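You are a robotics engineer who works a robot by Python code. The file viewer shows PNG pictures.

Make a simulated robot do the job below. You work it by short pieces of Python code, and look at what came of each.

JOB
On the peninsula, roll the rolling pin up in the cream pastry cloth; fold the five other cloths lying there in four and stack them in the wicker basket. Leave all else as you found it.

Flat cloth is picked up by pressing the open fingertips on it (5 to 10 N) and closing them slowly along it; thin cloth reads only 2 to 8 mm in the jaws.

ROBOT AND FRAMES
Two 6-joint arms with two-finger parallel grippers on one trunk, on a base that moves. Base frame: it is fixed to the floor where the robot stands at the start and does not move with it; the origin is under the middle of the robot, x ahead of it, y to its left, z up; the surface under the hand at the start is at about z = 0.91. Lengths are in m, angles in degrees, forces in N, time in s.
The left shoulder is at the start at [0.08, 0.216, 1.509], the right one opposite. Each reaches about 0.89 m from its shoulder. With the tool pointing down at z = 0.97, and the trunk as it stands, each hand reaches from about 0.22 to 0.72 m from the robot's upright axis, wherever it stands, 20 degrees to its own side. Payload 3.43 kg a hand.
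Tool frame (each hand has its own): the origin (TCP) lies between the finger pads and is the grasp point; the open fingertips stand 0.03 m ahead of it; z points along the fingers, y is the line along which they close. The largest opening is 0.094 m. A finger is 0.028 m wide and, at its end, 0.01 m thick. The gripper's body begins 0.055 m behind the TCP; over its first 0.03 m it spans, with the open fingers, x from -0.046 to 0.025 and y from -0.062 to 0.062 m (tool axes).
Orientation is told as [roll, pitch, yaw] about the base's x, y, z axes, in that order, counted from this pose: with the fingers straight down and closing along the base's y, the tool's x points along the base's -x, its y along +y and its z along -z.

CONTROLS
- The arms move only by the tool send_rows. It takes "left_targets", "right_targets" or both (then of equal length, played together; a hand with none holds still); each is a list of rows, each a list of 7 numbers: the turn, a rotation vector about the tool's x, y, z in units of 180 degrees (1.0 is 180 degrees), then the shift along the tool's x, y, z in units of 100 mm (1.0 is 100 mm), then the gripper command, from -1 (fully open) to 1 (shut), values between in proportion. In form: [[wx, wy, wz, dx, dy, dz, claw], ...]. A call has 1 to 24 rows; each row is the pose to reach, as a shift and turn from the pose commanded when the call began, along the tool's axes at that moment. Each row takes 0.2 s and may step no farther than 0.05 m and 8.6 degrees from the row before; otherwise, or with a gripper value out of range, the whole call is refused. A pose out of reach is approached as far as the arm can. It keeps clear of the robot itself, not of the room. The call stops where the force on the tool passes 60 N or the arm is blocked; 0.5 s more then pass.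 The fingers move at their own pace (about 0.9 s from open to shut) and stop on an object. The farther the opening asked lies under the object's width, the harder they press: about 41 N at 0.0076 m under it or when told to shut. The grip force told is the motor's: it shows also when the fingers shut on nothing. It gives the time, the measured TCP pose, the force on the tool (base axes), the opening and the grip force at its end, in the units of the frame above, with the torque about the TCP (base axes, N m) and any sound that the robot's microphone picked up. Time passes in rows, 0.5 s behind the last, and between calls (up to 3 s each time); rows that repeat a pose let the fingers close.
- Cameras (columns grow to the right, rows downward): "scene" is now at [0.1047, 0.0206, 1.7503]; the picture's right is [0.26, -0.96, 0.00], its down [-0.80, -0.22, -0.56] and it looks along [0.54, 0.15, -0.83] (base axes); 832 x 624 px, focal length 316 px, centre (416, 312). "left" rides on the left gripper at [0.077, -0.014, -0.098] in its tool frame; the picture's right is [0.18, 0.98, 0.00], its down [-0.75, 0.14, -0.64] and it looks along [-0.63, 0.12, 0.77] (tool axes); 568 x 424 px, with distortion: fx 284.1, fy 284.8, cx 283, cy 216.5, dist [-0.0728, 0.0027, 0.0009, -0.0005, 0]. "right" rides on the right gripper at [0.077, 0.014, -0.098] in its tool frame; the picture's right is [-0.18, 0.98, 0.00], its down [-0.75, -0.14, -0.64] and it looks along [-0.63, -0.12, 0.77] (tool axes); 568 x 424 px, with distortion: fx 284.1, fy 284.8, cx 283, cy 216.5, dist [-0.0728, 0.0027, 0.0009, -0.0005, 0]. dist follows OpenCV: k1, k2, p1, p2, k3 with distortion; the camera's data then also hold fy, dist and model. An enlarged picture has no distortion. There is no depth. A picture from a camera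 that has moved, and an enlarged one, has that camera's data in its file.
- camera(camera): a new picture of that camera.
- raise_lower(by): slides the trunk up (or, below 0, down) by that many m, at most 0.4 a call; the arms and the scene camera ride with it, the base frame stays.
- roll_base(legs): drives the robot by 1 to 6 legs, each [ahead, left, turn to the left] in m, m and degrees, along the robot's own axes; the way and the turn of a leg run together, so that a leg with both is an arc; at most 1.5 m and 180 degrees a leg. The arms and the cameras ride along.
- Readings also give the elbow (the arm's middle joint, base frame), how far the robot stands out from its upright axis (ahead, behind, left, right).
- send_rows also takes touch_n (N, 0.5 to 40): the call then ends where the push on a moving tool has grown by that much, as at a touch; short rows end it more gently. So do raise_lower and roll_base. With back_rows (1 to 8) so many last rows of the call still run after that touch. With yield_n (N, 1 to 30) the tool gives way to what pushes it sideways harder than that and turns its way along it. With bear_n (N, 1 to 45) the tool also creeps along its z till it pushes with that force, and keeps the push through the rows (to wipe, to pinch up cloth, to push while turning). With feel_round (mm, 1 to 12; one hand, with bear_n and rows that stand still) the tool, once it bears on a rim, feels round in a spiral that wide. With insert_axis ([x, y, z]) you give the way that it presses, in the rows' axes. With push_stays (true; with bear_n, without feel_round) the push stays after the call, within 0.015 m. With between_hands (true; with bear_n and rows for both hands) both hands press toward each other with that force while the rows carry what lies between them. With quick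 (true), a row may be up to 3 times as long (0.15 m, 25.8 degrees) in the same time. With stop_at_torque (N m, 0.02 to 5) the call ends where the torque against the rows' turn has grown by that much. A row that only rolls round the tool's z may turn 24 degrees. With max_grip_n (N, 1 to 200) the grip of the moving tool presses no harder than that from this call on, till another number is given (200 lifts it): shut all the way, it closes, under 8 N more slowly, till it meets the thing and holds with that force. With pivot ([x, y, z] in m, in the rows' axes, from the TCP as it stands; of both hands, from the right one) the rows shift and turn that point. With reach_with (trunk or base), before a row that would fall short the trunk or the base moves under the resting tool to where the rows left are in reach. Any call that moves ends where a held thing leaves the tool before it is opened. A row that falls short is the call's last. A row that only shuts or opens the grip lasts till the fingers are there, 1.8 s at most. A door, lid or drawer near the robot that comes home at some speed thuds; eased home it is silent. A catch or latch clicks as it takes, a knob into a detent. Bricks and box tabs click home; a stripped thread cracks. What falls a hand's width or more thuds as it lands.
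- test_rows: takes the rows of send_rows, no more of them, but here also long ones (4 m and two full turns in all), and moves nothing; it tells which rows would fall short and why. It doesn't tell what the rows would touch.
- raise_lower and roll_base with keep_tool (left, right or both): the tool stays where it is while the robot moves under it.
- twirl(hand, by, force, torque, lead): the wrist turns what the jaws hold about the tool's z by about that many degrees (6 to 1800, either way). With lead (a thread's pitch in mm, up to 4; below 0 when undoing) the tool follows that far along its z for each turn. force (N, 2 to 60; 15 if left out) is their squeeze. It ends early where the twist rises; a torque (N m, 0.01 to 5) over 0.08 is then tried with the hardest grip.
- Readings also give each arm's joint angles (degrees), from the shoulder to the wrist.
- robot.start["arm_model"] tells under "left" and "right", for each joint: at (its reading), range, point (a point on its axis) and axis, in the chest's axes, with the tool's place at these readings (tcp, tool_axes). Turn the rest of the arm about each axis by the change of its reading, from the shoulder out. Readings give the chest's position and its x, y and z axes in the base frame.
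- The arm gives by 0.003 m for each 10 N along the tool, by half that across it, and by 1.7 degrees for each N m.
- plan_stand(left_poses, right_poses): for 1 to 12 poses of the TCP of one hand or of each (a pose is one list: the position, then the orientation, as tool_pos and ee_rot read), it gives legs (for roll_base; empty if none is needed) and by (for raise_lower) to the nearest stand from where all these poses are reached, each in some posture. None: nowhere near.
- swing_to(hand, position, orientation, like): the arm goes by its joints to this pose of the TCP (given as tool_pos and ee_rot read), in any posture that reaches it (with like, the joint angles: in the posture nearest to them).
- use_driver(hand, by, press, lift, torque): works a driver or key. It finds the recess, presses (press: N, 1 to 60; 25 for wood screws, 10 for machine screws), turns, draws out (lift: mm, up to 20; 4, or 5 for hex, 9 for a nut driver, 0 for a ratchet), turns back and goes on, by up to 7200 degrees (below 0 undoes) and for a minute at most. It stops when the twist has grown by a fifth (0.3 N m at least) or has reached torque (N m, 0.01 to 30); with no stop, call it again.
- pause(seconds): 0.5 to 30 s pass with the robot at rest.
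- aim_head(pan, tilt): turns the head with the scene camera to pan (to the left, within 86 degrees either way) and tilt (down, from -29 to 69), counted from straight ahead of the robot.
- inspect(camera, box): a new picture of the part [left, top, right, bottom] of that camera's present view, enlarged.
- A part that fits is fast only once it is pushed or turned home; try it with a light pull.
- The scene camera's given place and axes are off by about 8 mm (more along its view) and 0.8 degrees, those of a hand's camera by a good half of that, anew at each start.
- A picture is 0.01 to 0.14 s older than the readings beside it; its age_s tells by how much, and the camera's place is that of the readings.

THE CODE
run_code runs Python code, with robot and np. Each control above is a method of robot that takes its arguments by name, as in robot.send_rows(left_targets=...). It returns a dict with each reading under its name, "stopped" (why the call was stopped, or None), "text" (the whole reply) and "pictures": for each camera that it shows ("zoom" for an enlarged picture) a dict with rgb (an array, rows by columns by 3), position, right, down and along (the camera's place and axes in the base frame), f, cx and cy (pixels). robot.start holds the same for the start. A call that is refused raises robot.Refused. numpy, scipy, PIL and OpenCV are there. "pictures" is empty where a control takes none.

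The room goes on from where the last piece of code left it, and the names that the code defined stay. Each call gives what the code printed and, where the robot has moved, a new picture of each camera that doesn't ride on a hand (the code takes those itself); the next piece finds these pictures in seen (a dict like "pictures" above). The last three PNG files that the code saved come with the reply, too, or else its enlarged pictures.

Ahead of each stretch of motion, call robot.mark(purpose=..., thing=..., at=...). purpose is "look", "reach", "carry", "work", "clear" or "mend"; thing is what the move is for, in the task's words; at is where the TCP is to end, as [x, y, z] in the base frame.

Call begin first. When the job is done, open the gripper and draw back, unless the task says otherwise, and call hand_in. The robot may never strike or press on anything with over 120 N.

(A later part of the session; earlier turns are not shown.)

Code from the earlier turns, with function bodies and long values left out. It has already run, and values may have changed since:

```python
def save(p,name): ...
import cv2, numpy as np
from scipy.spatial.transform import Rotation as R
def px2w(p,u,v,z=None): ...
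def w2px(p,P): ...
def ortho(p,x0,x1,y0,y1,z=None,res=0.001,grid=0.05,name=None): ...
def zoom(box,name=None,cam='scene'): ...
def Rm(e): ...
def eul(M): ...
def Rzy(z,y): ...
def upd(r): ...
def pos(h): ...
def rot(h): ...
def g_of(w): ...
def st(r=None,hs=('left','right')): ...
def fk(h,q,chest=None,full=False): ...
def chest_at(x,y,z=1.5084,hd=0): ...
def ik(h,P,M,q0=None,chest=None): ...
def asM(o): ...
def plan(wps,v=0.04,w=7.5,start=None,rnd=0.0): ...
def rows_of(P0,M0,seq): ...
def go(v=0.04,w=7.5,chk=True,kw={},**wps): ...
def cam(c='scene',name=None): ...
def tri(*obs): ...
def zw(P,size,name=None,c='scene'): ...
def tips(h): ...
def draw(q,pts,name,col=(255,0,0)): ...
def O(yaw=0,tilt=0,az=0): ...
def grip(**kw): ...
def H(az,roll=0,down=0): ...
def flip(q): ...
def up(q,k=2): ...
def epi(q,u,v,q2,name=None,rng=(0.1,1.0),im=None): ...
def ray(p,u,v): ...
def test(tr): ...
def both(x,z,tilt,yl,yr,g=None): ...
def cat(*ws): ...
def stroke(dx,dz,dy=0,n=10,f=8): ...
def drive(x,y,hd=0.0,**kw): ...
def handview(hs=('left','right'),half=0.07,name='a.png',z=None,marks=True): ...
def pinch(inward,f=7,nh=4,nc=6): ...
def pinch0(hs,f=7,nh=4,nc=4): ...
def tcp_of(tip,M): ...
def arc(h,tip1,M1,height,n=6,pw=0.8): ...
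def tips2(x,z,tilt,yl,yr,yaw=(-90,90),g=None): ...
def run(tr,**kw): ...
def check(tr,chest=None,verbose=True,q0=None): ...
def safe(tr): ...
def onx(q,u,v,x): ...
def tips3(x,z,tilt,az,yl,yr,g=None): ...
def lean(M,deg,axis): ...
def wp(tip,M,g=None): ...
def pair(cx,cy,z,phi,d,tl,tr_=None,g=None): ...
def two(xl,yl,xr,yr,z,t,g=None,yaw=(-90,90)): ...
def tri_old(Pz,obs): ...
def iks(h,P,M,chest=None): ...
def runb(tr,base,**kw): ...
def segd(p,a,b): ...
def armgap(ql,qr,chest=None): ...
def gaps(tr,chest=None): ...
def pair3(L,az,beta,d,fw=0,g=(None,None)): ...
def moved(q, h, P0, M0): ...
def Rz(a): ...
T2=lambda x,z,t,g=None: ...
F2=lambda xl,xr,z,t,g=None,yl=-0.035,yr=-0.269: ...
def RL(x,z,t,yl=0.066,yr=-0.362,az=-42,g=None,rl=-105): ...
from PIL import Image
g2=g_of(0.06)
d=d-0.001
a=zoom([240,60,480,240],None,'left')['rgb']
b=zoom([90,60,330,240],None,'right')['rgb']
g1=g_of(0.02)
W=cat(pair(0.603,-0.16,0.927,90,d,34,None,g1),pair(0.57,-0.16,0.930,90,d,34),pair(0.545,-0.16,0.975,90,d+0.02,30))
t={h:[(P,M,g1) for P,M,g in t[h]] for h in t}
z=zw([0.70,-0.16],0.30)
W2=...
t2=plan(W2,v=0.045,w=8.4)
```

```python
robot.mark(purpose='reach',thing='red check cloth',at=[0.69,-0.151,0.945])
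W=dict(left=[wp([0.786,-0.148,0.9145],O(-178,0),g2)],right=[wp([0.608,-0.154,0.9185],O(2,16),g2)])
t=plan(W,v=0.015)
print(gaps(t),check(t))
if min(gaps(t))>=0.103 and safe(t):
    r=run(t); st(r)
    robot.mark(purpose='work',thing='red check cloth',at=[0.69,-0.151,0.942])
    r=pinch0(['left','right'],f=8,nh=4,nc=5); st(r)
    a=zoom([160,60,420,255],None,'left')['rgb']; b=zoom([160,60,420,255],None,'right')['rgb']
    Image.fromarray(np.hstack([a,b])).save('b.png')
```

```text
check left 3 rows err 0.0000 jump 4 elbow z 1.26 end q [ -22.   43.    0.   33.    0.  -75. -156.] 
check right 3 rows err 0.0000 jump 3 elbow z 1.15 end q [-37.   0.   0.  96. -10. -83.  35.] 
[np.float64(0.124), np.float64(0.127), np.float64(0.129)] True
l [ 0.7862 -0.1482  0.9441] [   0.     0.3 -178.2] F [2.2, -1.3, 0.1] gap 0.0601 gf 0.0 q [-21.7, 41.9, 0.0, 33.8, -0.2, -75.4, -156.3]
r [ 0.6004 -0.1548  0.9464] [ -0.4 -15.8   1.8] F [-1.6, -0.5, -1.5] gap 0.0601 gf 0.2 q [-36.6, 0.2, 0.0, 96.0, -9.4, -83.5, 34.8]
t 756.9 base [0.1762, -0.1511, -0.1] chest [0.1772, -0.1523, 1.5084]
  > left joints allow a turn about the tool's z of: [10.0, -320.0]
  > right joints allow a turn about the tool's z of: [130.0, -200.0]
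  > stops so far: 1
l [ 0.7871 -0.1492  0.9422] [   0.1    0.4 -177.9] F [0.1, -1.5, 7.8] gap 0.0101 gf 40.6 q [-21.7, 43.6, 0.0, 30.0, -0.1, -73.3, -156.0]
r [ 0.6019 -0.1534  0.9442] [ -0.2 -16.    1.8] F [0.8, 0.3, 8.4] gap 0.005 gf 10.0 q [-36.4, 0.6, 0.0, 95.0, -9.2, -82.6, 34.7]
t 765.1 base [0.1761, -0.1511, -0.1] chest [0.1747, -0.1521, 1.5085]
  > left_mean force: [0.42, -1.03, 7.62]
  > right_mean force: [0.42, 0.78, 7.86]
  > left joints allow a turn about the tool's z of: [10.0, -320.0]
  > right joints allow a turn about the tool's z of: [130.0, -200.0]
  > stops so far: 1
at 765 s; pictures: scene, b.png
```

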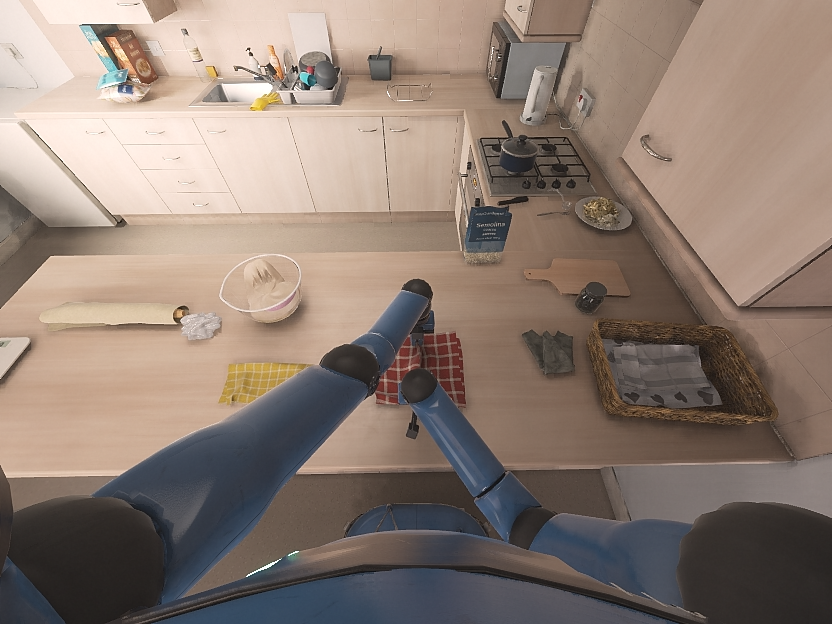

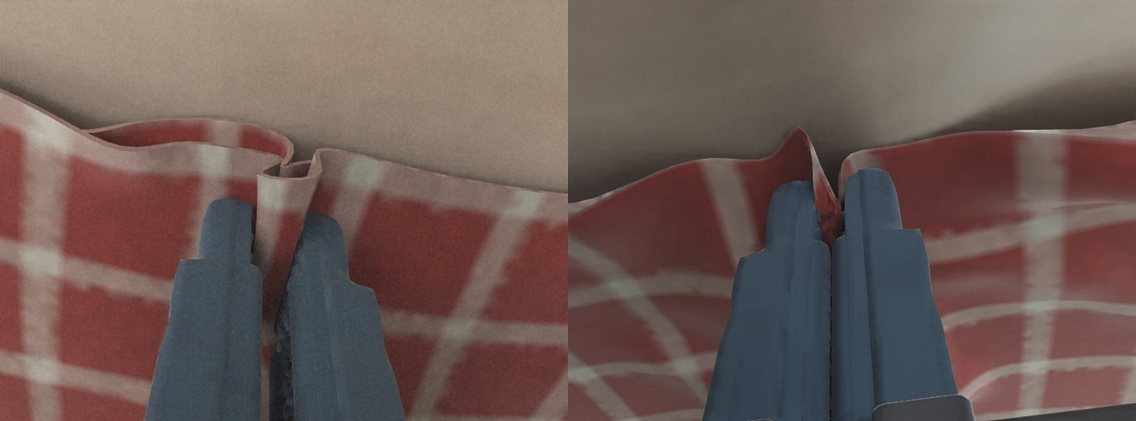

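```python
tl=pos('left')+rot('left')[:,2]*0.03; trr=pos('right')+rot('right')[:,2]*0.03
d=np.linalg.norm((tl-trr)[:2])-0.001; print(tl,trr,d)
W=cat(pair(0.695,-0.153,0.96,8,d,2,19,1.0),pair(0.69,-0.157,1.005,17,d,9,22),pair(0.68,-0.165,1.045,30,d,19,28),pair(0.665,-0.20,1.11,58,d,44,49),pair(0.645,-0.255,1.165,86,d,66))
t=plan(W,v=0.03,w=7)
G=gaps(t); print(len(t['left']),np.round(G,3),check(t))
robot.mark(purpose='work',thing='red check cloth',at=[0.62,-0.255,1.18])
if min(G)>=0.103 and safe(t):
    r=run(t); st(r)
a=cam('left')['rgb']; b=cam('right')['rgb']
Image.fromarray(np.hstack([a,b])).save('b.png')
z=zw([0.645,-0.255,1.1],0.3,'a.png')
```

```text
[ 0.7873 -0.1492  0.9122] [ 0.6102 -0.1532  0.9154] 0.17618809799557253
check left 19 rows err 0.0000 jump 14 elbow z 1.14 end q [-52.  -7.   0. 124. -49. -72. -47.] 
check right 19 rows err 0.0000 jump 9 elbow z 1.14 end q [ -9. -28.   0. 141. -10. -48. -75.] 
19 [0.12  0.119 0.122 0.128 0.135 0.141 0.148 0.154 0.159 0.163 0.167 0.167
 0.168 0.167 0.167 0.168 0.17  0.172 0.176] True
l [ 0.6234 -0.1654  1.1738] [ 65.5   3.5 -91.7] F [2.8, -1.9, 0.9] gap 0.0029 gf 10.7 q [-51.7, -7.1, 0.0, 124.7, -48.7, -72.1, -46.9]
r [ 0.6128 -0.3429  1.173 ] [-65.7  -3.4  88.4] F [-1.0, -2.0, -0.8] gap 0.0043 gf 6.9 q [-8.6, -27.8, 0.0, 140.2, -10.6, -47.3, -75.5]
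t 769.4 base [0.1761, -0.1511, -0.1] chest [0.1767, -0.1523, 1.5084]
  > left joints allow a turn about the tool's z of: [120.0, -220.0]
  > right joints allow a turn about the tool's z of: [240.0, -90.0]
  > stops so far: 1
at 771 s; pictures: scene, b.png, a.png
```

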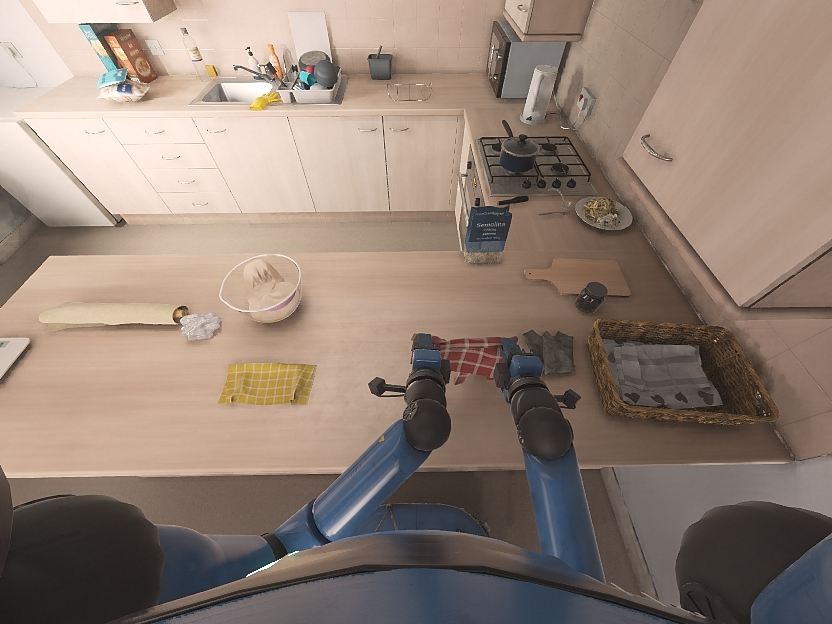

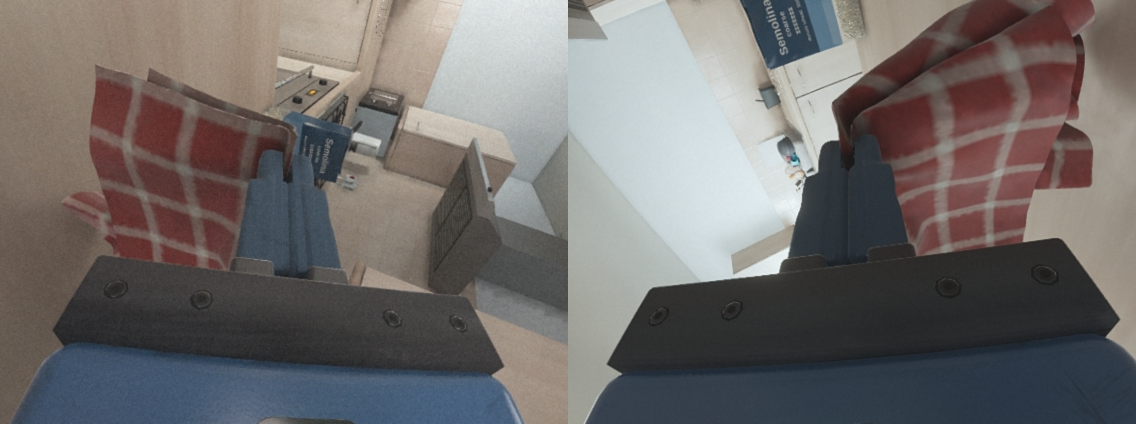

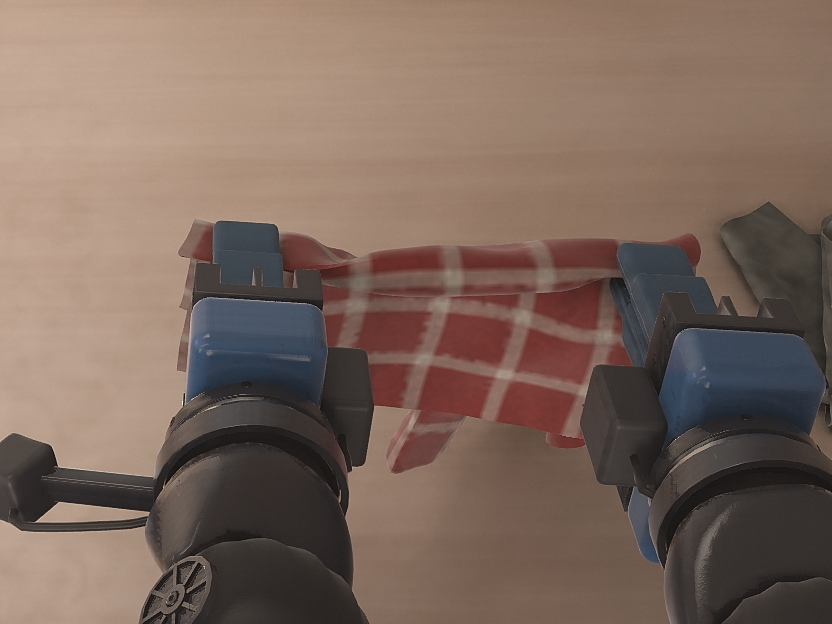

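```python
def pairQ(c,rho,down,d,az=0,g=None,daz=0):
    Ml,Mr=H(az,-90+rho,down),H(az,90+rho,down); u=Ml[:,0]; c=np.array(c,float)
    if daz: Ml=R.from_rotvec(u*np.radians(daz)).as_matrix()@Ml; Mr=R.from_rotvec(-u*np.radians(daz)).as_matrix()@Mr
    return dict(left=wp(c+u*d/2,Ml,g),right=wp(c-u*d/2,Mr,g))
tl=pos('left')+rot('left')[:,2]*0.03; trr=pos('right')+rot('right')[:,2]*0.03
print(tl,trr,np.linalg.norm(tl-trr))
for c in [(0.70,-0.22,1.25),(0.74,-0.2,1.25)]:
  for rho in (70,80):
    W=cat(pairQ(((0.645+c[0])/2,-0.24,1.21),rho/2,17,d),pairQ(c,rho,8,d))
    t=plan(W,v=0.03,w=7); G=gaps(t); print(c,rho,len(t['left']),np.round(min(G),3),check(t))
# where is the drooping end?
zs=zw([0.645,-0.255,1.05],0.3,'a.png')
zl=zoom([0,40,320,280],'b.png','left'); zr=zoom([260,0,568,231],'c.png','right')
```

```text
[ 0.6507 -0.1655  1.1614] [ 0.6402 -0.3429  1.1607] 0.1777959943481668
check left 12 rows err 0.0000 jump 8 elbow z 1.14 end q [-52.  -5.   0. 112. -68. -57.  44.] 
check right 12 rows err 0.0000 jump 7 elbow z 1.14 end q [ -28.   -3.    0.  143.  -31.  -63. -140.] 
(0.7, -0.22, 1.25) 70 12 0.14 True
check left 13 rows err 0.0000 jump 9 elbow z 1.14 end q [-53.  -3.   0. 109. -70. -58.  55.] 
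check right 13 rows err 0.0000 jump 7 elbow z 1.14 end q [ -31.   -1.    0.  142.  -34.  -65. -149.] 
(0.7, -0.22, 1.25) 80 13 0.126 True
check left 12 rows err 0.0000 jump 8 elbow z 1.14 end q [-44.  -3.   0. 110. -64. -50.  40.] 
check right 12 rows err 0.0000 jump 7 elbow z 1.14 end q [ -28.    4.    0.  135.  -31.  -62. -140.] 
(0.74, -0.2, 1.25) 70 12 0.142 True
check left 13 rows err 0.0000 jump 9 elbow z 1.14 end q [-46.  -1.   0. 107. -66. -52.  52.] 
check right 13 rows err 0.0000 jump 7 elbow z 1.14 end q [ -30.    5.    0.  134.  -34.  -63. -149.] 
(0.74, -0.2, 1.25) 80 13 0.128 True
at 771 s; pictures: a.png, b.png, c.png
```

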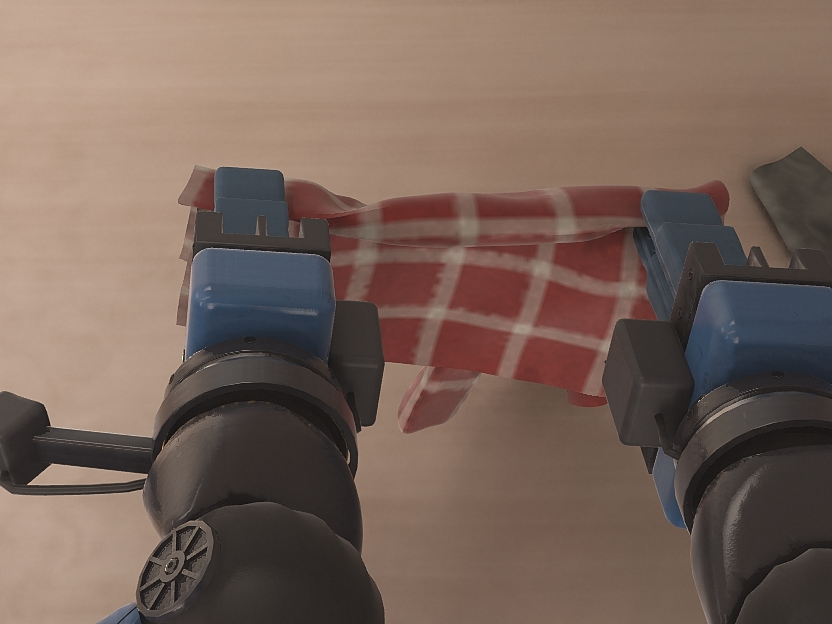

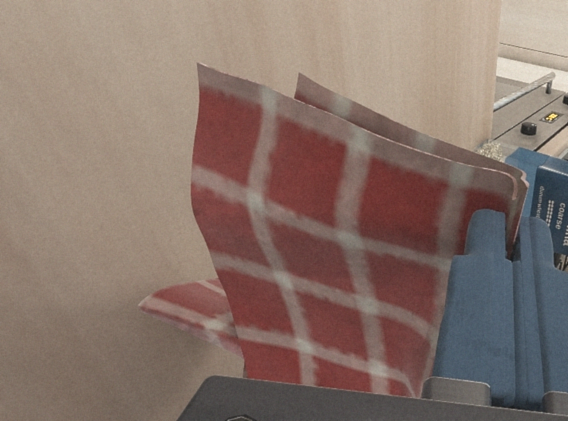

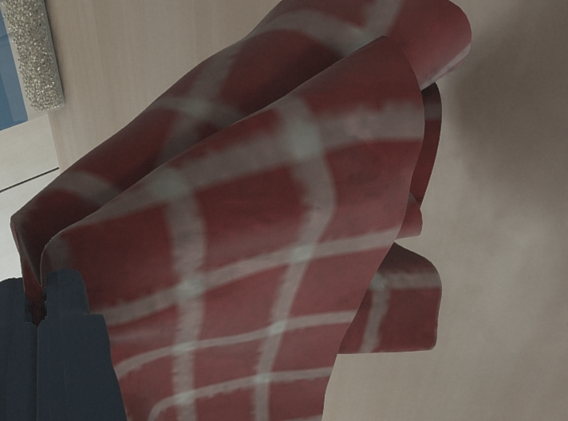

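```python
robot.mark(purpose='mend',thing='red check cloth',at=[0.72,-0.2,1.25])
W=cat(pairQ((0.69,-0.235,1.21),40,17,d),pairQ((0.74,-0.2,1.25),80,5,d))
t=plan(W,v=0.03,w=7)
if safe(t):
    r=run(t); st(r)
```

```text
l [ 0.7029 -0.1851  1.1657] [ 63.5 -78.6 -64.3] F [2.8, -2.7, 1.8] gap 0.0029 gf 10.8 q [-45.6, -1.4, 0.0, 105.0, -70.6, -48.8, 56.7]
r [ 0.7173 -0.2149  1.3392] [-64.   78.8 115.5] F [-1.0, -4.7, -2.7] gap 0.0041 gf 6.1 q [-30.9, 3.1, 0.0, 134.2, -36.6, -58.8, -145.9]
t 774.4 base [0.1762, -0.1511, -0.1] chest [0.1769, -0.1521, 1.5084]
  > left joints allow a turn about the tool's z of: [230.0, -110.0]
  > right joints allow a turn about the tool's z of: [310.0, -20.0]
  > stops so far: 1
at 775 s; pictures: scene
```

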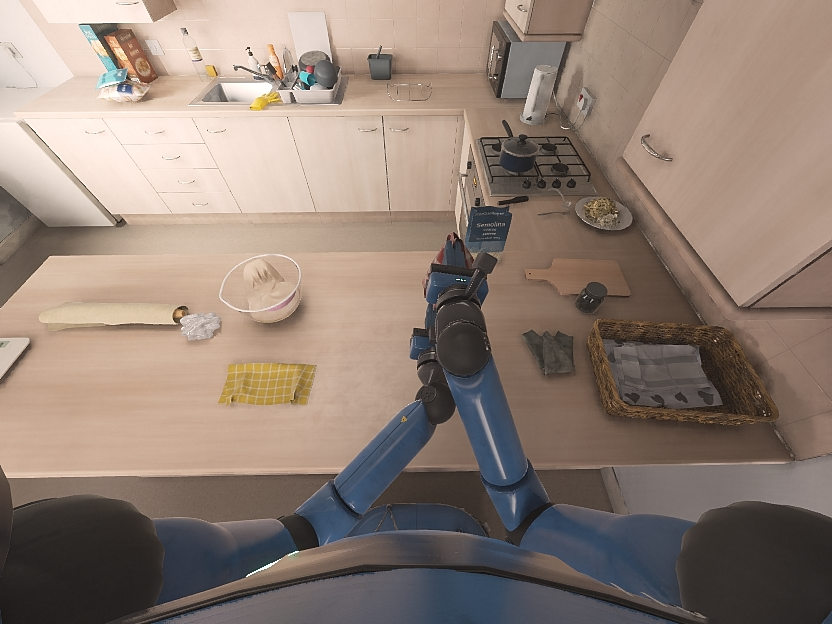

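```python
a=cam('left')['rgb']; b=cam('right')['rgb']
Image.fromarray(np.hstack([a,b])).save('b.png')
z=zw([0.77,-0.2,1.22],0.36,'a.png')
```

```text
at 777 s; pictures: b.png, a.png
```

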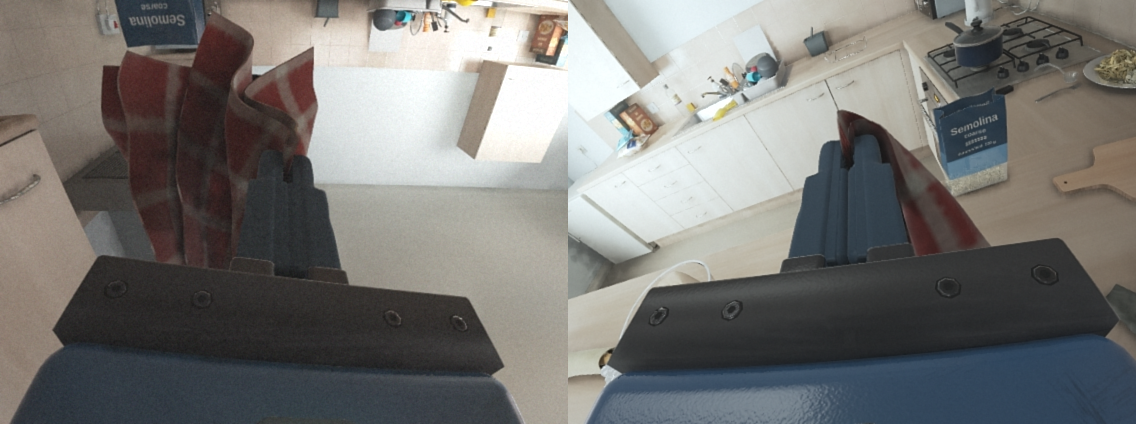

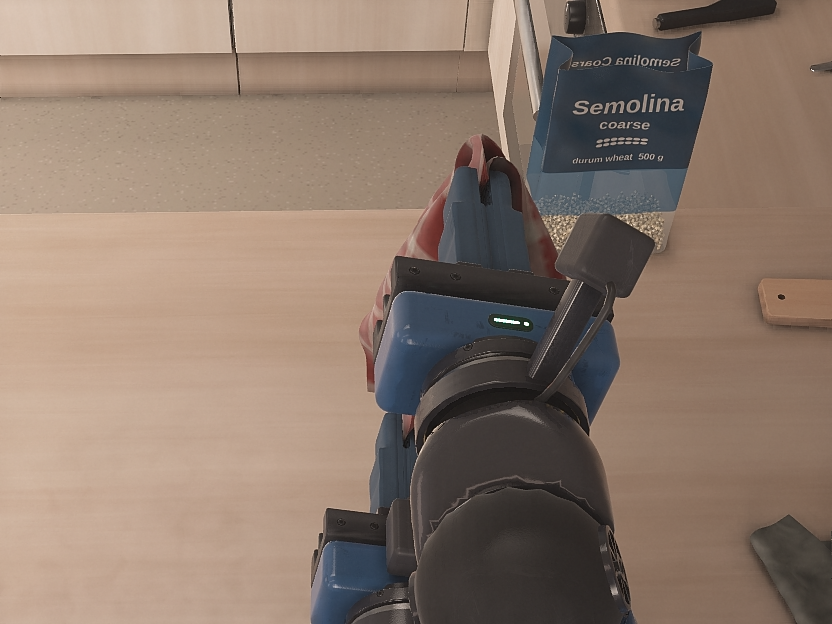

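```python
zl=zoom([60,0,380,270],None,'left')
im=zl['rgb'].astype(float); im=np.clip((im/255)**0.6*300,0,255).astype(np.uint8)
Image.fromarray(im).resize((im.shape[1]*2,im.shape[0]*2),Image.BICUBIC).save('b.png'); print(im.shape)
```

```text
(421, 568, 3)
at 777 s; pictures: b.png
```

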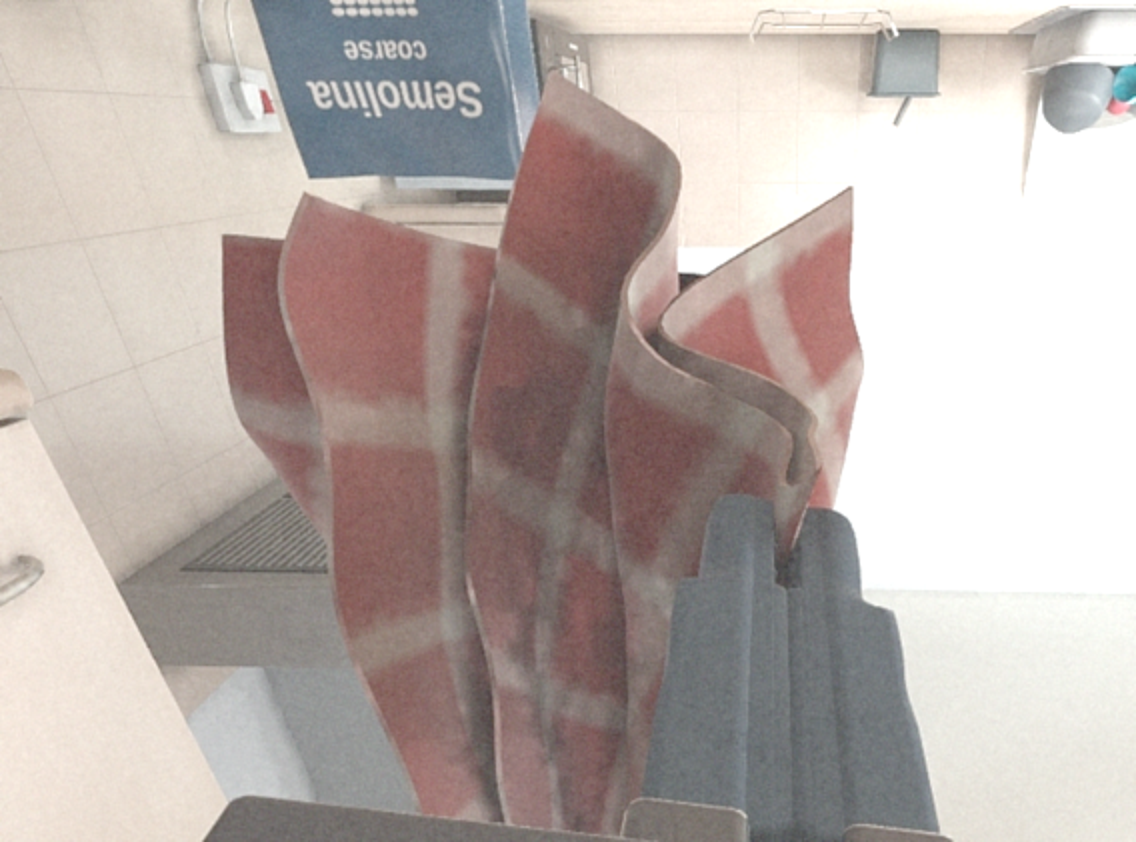

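```python
W=cat(pairQ((0.73,-0.19,1.32),30,10,d),pairQ((0.72,-0.17,1.39),-25,10,d))
tA=plan(W,v=0.04,w=8.4)
e={h:tA[h][-1] for h in tA}
Pr,Mr,_=e['right']; Pl,Ml,_=e['left']
g4=g_of(0.03)
# right opens while the left keeps rising slowly, then the right slides back and turns to its viewing pose
WB=dict(left=[(Pl+[0,0,0.004],Ml,1.0),(Pl+[0,0,0.025],H(-10,-125,8),1.0),wp([0.72,-0.08,1.50],H(-55,-170,0),1.0)],
        right=[(Pr+[0,0,0.004],Mr,g4),(Pr-Mr[:,2]*0.05+[0,-0.04,0],H(10,55,10),g4),wp([0.66,-0.36,1.38],H(62,0,10),g2)])
tB=plan(WB,v=[0.0014,0.03,0.04],w=8.4,start=e)
tB['right']=[(P,M,g4) for P,M,g in tB['right'][:3]]+tB['right'][3:]
tt={h:tA[h]+tB[h] for h in tA}
print(len(tt['left']),np.round(gaps(tt),2),check(tt))
```

```text
check left 28 rows err 0.0327 jump 15 elbow z 1.14 end q [   7.   31.    0.  138.   59.  -88. -172.] (27, array([   7.,   31.,    0.,  138.,   59.,  -88., -172.]))
check right 28 rows err 0.0530 jump 30 elbow z 1.14 end q [  33.   18.    0.  128.   89. -101.  -34.] (19, array([ -0.,  -6.,   0., 147.,  22., -60., -63.]))
28 [0.14 0.14 0.14 0.15 0.16 0.17 0.16 0.16 0.16 0.16 0.16 0.17 0.17 0.17
 0.17 0.17 0.2  0.22 0.25 0.28 0.31 0.34 0.36 0.38 0.4  0.43 0.45 0.48] False
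at 777 s; pictures: none, as the robot has not moved
```

```python
W=cat(pairQ((0.77,-0.19,1.32),30,10,d),pairQ((0.79,-0.17,1.39),-25,10,d))
tA=plan(W,v=0.04,w=8.4)
e={h:tA[h][-1] for h in tA}
Pr,Mr,_=e['right']; Pl,Ml,_=e['left']
WB=dict(left=[(Pl+[0,0,0.004],Ml,1.0),(Pl+[0.01,0.01,0.025],H(-10,-125,8),1.0),wp([0.76,-0.08,1.50],H(-50,-152,0),1.0)],
        right=[(Pr+[0,0,0.004],Mr,g4),(Pr-Mr[:,2]*0.04+[0,-0.04,0],H(15,52,10),g4),wp([0.70,-0.36,1.37],H(58,0,10),g2)])
tB=plan(WB,v=[0.0014,0.03,0.04],w=8.4,start=e)
tB['right']=[(P,M,g4) for P,M,g in tB['right'][:3]]+tB['right'][3:]
tt={h:tA[h]+tB[h] for h in tA}
print(len(tt['left']),np.round(gaps(tt),2),check(tt))
```

```text
check left 27 rows err 0.0000 jump 15 elbow z 1.15 end q [   6.   30.    0.  131.   58.  -79. -168.] 
check right 27 rows err 0.0000 jump 12 elbow z 1.15 end q [ 30.  19.   0. 124.  83. -97. -37.] 
27 [0.14 0.14 0.14 0.15 0.16 0.17 0.16 0.16 0.16 0.16 0.16 0.17 0.17 0.17
 0.17 0.17 0.2  0.24 0.27 0.29 0.32 0.34 0.37 0.4  0.42 0.45 0.47] True
at 777 s; pictures: none, as the robot has not moved
```

```python
robot.mark(purpose='mend',thing='red check cloth',at=[0.74,-0.06,1.50])
if safe(tt):
    r=run(tt); st(r)
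```

```text
l [ 0.7386 -0.0557  1.5   ] [  90.6   62.  -139.4] F [5.9, -1.1, 2.1] gap 0.0029 gf 11.2 q [6.3, 29.6, 0.0, 131.1, 57.6, -79.1, -168.2]
r [ 0.685  -0.3855  1.3752] [  0.3 -79.9  58. ] F [-0.2, -1.6, -3.0] gap 0.0599 gf 0.1 q [30.3, 19.3, 0.0, 124.1, 83.0, -97.3, -37.0]
t 783.9 base [0.1762, -0.1511, -0.1] chest [0.1771, -0.1521, 1.5084]
  > left joints allow a turn about the tool's z of: [0.0, -340.0]
  > right joints allow a turn about the tool's z of: [210.0, -130.0]
  > stops so far: 1
at 784 s; pictures: scene
```

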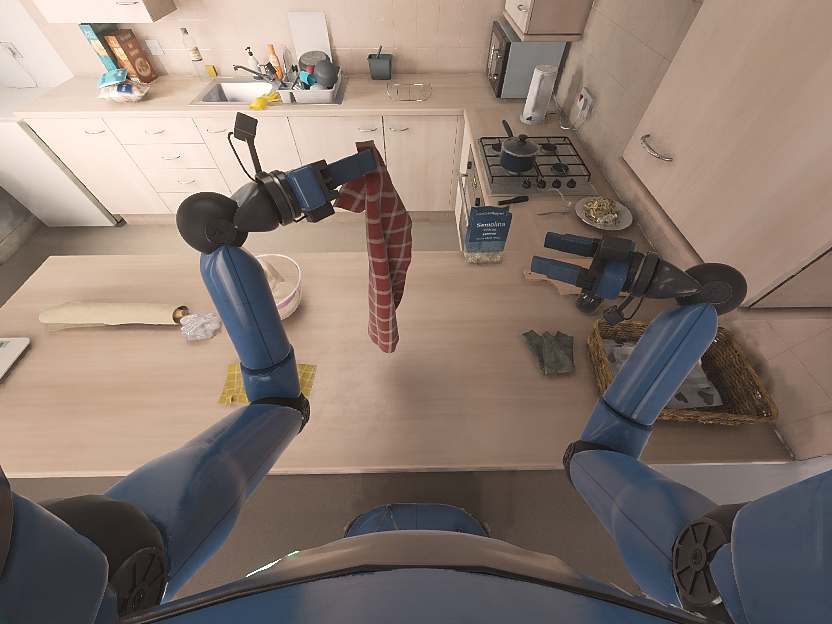

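```python
zs=zw([0.77,-0.1,1.38],0.36,'a.png')
zr=cam('right'); Image.fromarray(zr['rgb'][::-1,::-1]).resize((1136,848),Image.BICUBIC).save('b.png')
```

```text
at 787 s; pictures: a.png, b.png
```

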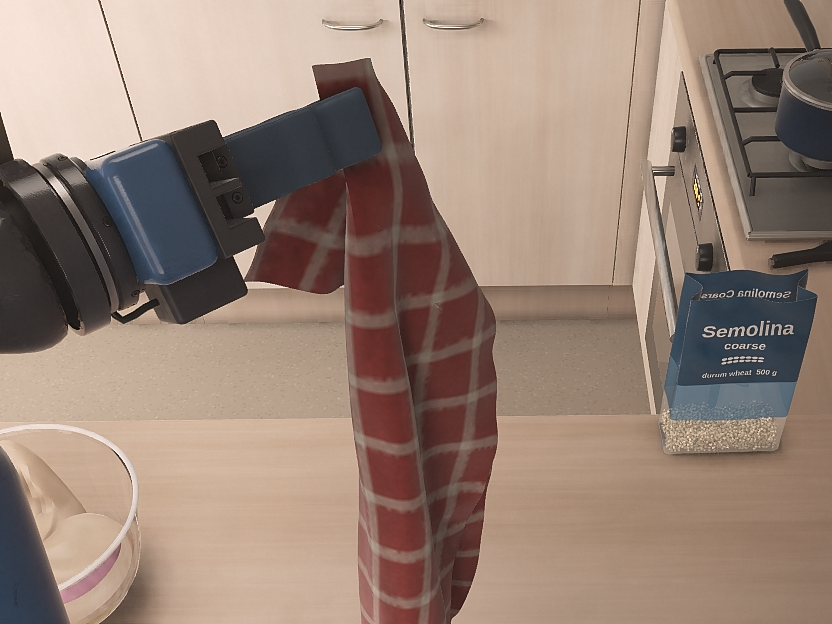

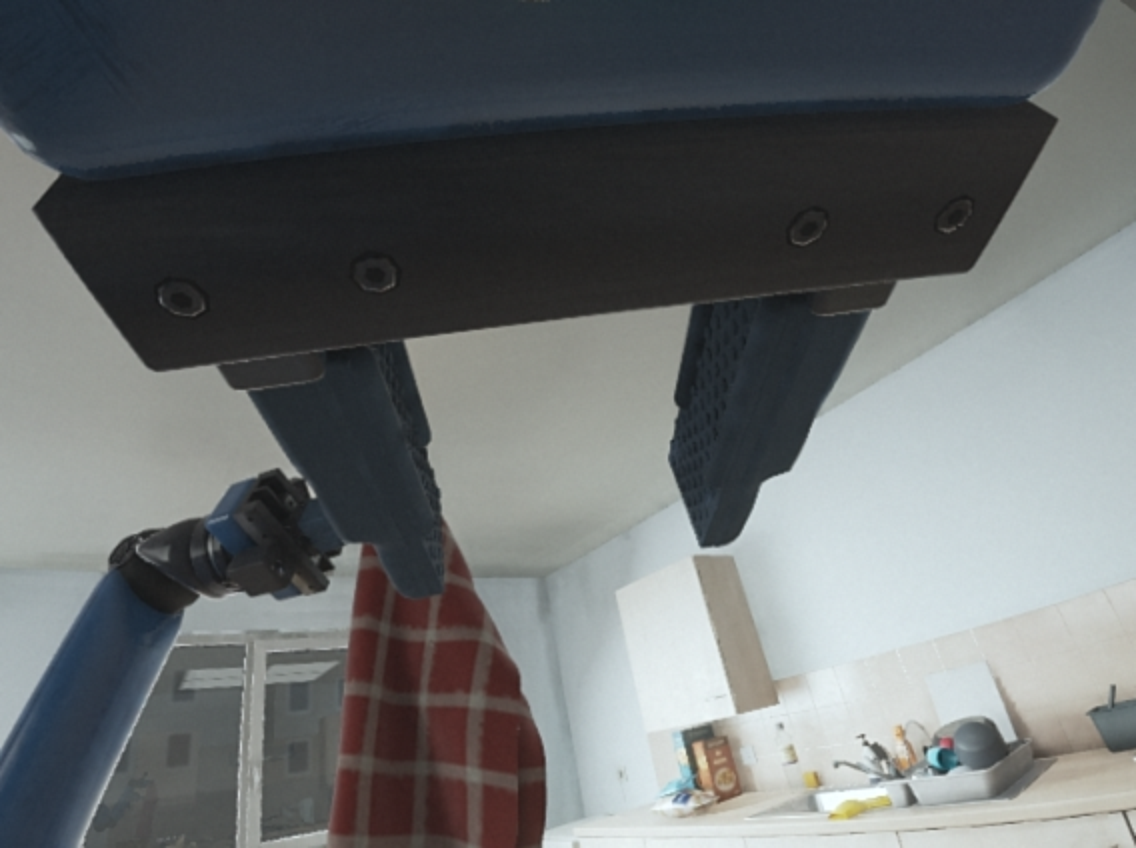

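```python
zs=zw([0.78,-0.08,1.42],0.22,'a.png')
zr=flip(zoom([260,0,460,150],None,'right')); save(zr,'b.png')
zl=cam('left'); save(up(zl),'c.png')
```

```text
at 790 s; pictures: a.png, b.png, c.png
```

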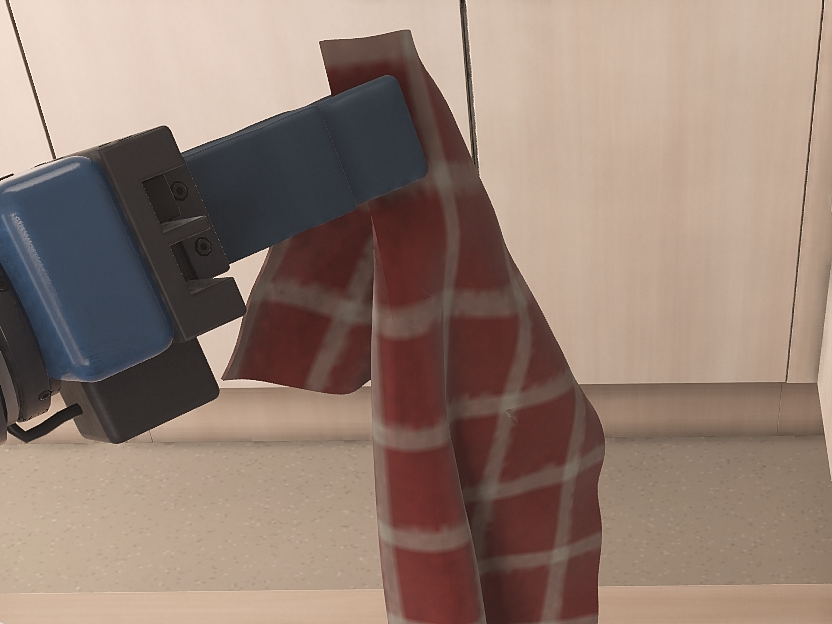

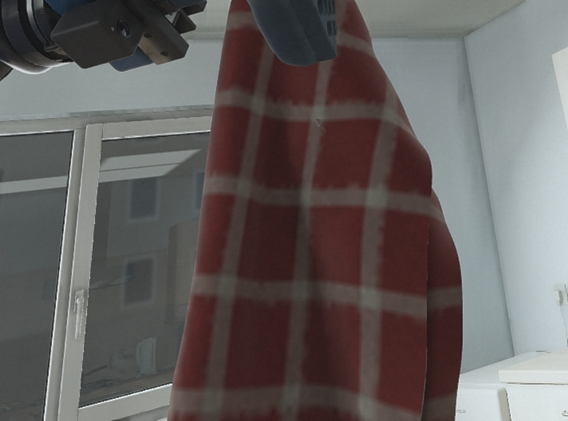

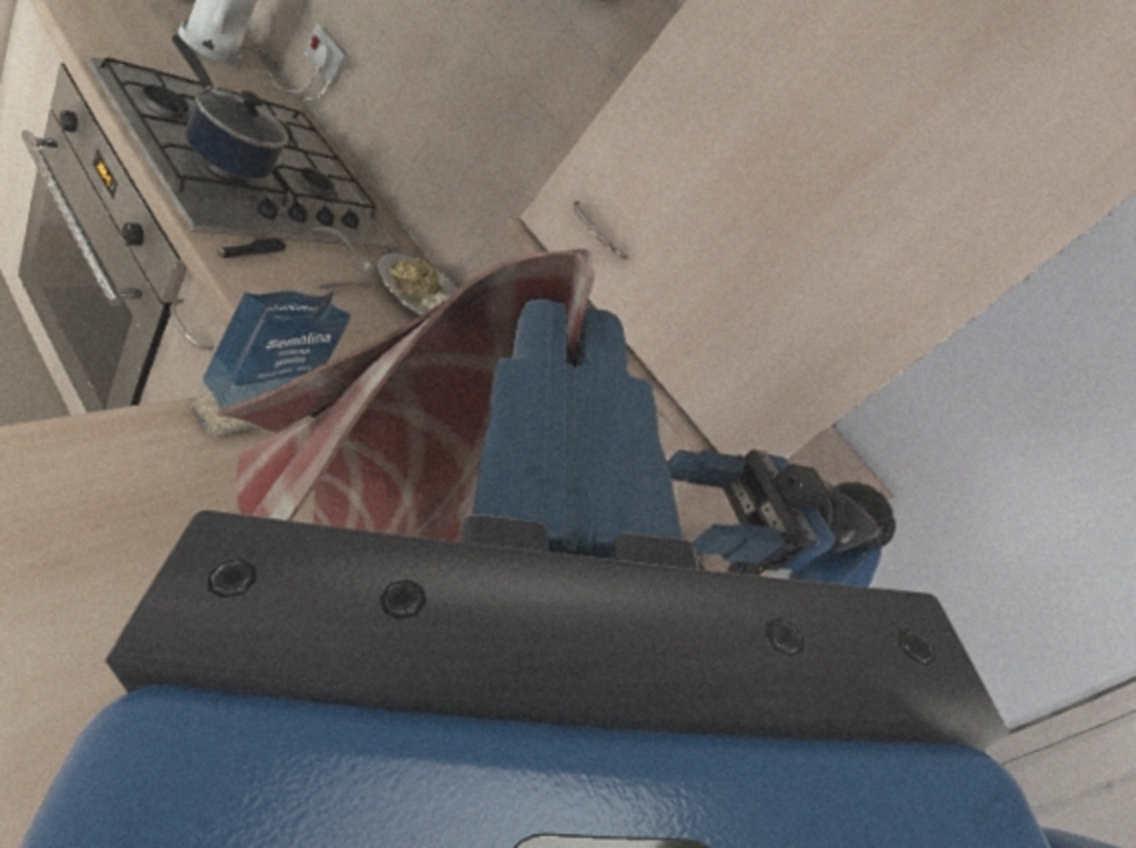

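```python
W=dict(left=[wp([0.76,-0.08,1.47],H(-30,-85,35),1.0),wp([0.77,-0.09,1.46],H(-15,-10,42),1.0),wp([0.77,-0.10,1.46],H(-15,60,40),1.0)],
       right=[wp([0.69,-0.345,1.36],H(55,0,10),g2),wp([0.68,-0.33,1.35],H(52,0,10),g2),wp([0.67,-0.31,1.34],H(50,0,10),g2)])
t=plan(W,v=0.04,w=8.4)
print(len(t['left']),np.round(min(gaps(t)),2),check(t))
if safe(t):
    r=run(t); st(r)
```

```text
check left 30 rows err 0.0370 jump 10 elbow z 1.21 end q [ -19.   43.    0.  129.   -4. -115.   61.] (20, array([ -17.,   43.,    0.,  129.,   -3., -115.,  -10.]))
check right 30 rows err 0.0000 jump 1 elbow z 1.15 end q [ 24.   5.   0. 138.  71. -89. -36.] 
30 0.36 False
check left 30 rows err 0.0370 jump 10 elbow z 1.21 end q [ -19.   43.    0.  129.   -4. -115.   61.] (20, array([ -17.,   43.,    0.,  129.,   -3., -115.,  -10.]))
at 790 s; pictures: none, as the robot has not moved
```

```python
zs=zw([0.76,-0.12,1.36],0.26,'a.png')
zr=flip(up(cam('right'))); save(zr,'b.png')
zl=up(cam('left')); save(zl,'c.png')
```

```text
at 790 s; pictures: a.png, b.png, c.png
```

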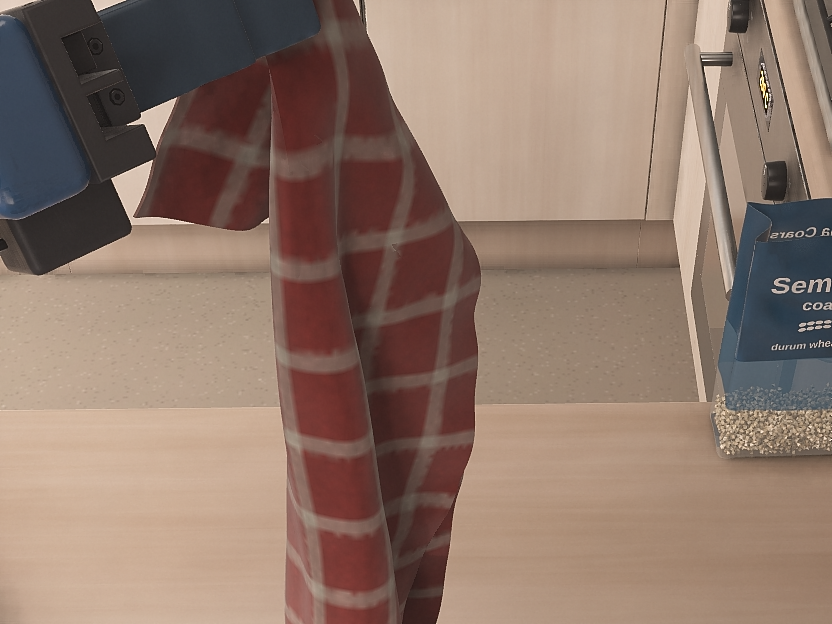

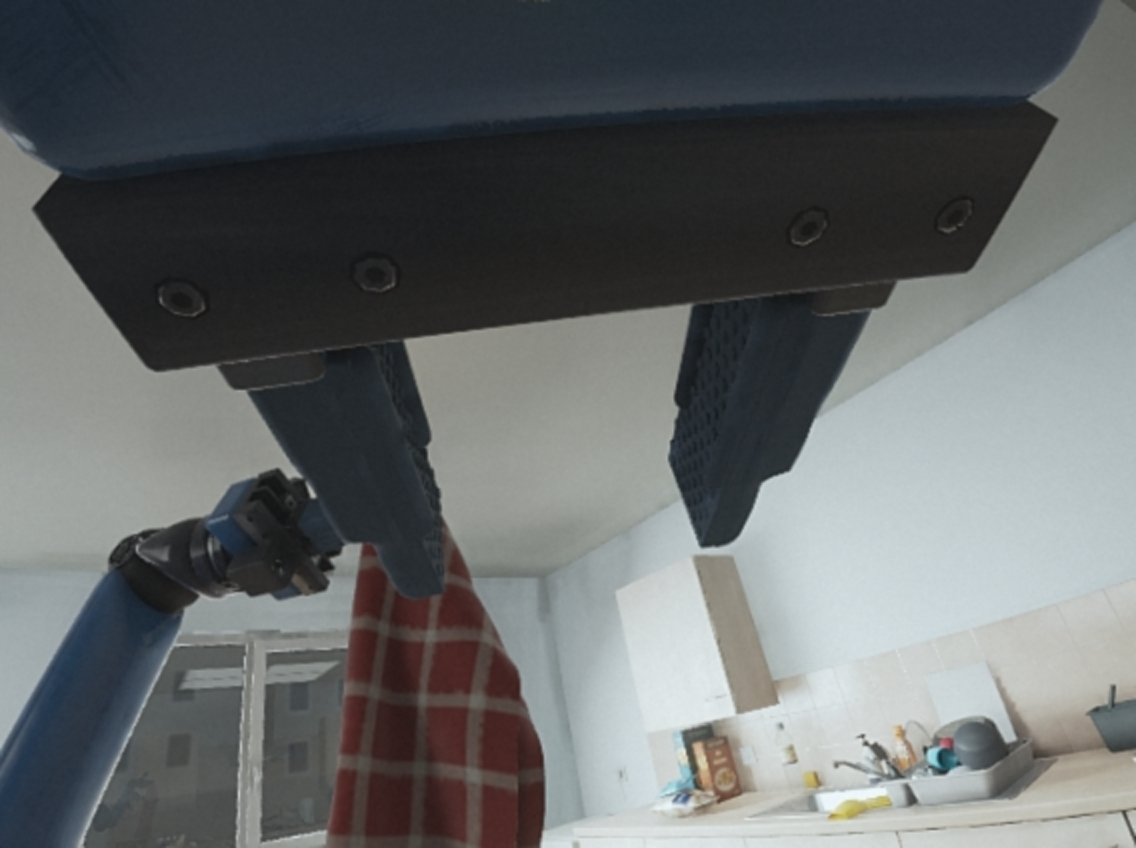

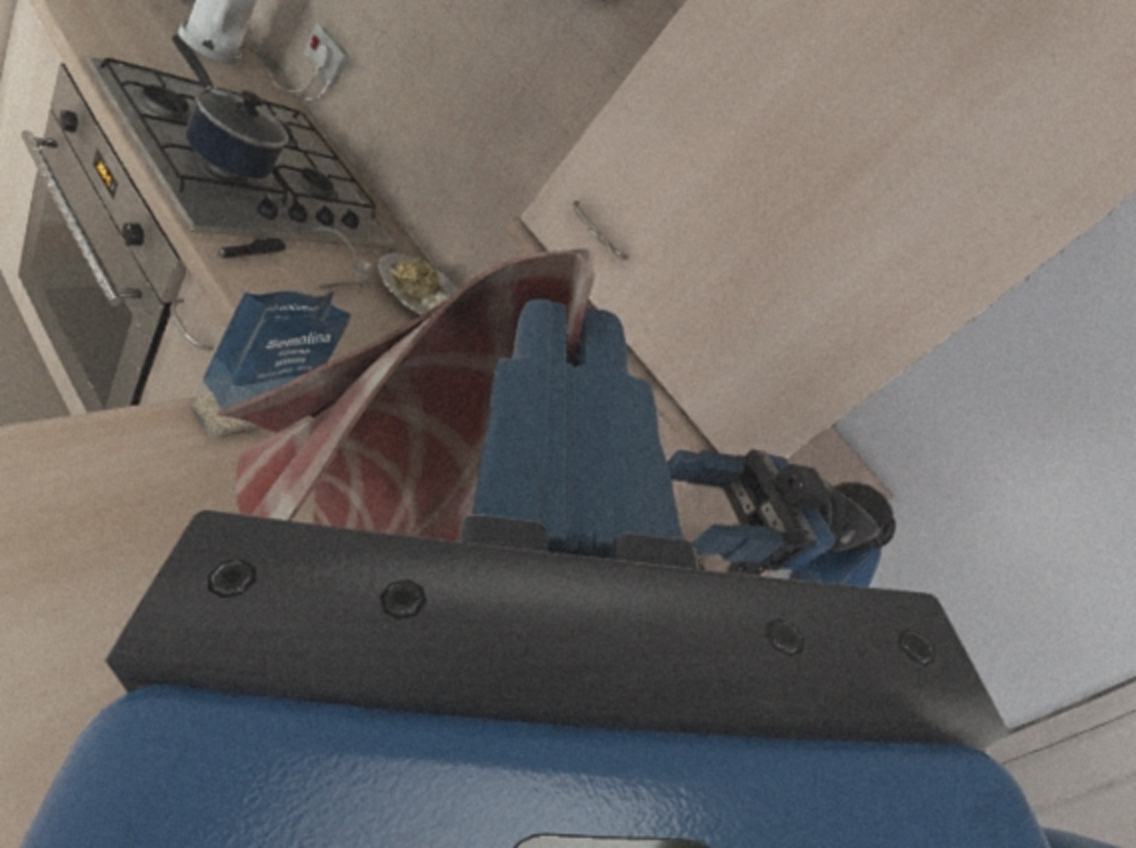

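```python
W=dict(left=[wp([0.79,-0.08,1.46],H(-35,-85,30),1.0),wp([0.81,-0.09,1.44],H(-25,-10,36),1.0),wp([0.81,-0.10,1.44],H(-25,70,34),1.0)],
       right=[wp([0.70,-0.345,1.355],H(55,0,10),g2),wp([0.70,-0.33,1.34],H(52,0,10),g2),wp([0.70,-0.31,1.325],H(50,0,10),g2)])
t=plan(W,v=0.04,w=8.4)
print(len(t['left']),np.round(min(gaps(t)),2),check(t))
if safe(t):
    r=run(t); st(r)
    zs=zw([0.80,-0.12,1.35],0.26,'a.png')
    zr=flip(up(cam('right'))); save(zr,'b.png')
    zl=up(cam('left')); save(zl,'c.png')
```

```text
check left 30 rows err 0.0000 jump 9 elbow z 1.21 end q [ -12.   43.    0.  123.   11. -111.   67.] 
check right 30 rows err 0.0000 jump 1 elbow z 1.15 end q [ 22.   7.   0. 132.  70. -86. -39.] 
30 0.38 True
left hand would fall short: row 12, 13, 14, 15, 16 (row 12: joint 6 at its end (1 is at the shoulder); short by 0.002 m and 179.0 degrees; another posture of the arm reaches the last pose; with reach_with the robot looks for a place from which the rows are in reach)
at 790 s; pictures: scene
```

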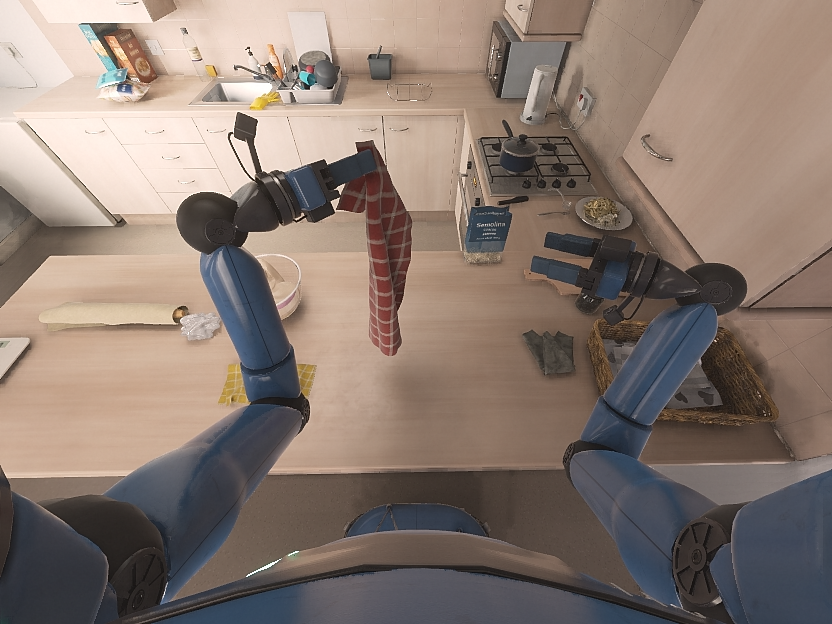

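```python
ok=True
for part in (slice(0,15),slice(15,30)):
    tp={h:t[h][part] for h in t}
    if ok and safe(tp):
        r=run(tp); ok=not r['stopped']
    else: ok=False
st(r)
zs=zw([0.80,-0.12,1.35],0.26,'a.png')
zr=flip(up(cam('right'))); save(zr,'b.png')
zl=up(cam('left')); save(zl,'c.png')
```

```text
l [ 0.7875 -0.0892  1.4557] [-54.5 -16.8  53.7] F [2.7, -1.0, 0.1] gap 0.0027 gf 11.0 q [-12.1, 43.1, 0.0, 123.6, 11.0, -110.8, 66.6]
r [ 0.6805 -0.3323  1.3301] [  0.3 -80.   49.8] F [-1.6, -2.7, -3.3] gap 0.0599 gf 0.1 q [21.9, 6.7, 0.0, 131.7, 70.0, -86.0, -39.2]
t 797.8 base [0.1762, -0.1511, -0.1] chest [0.1771, -0.1522, 1.5084]
  > left joints allow a turn about the tool's z of: [230.0, -100.0]
  > right joints allow a turn about the tool's z of: [210.0, -130.0]
  > stops so far: 1
at 801 s; pictures: scene, a.png, b.png, c.png
```

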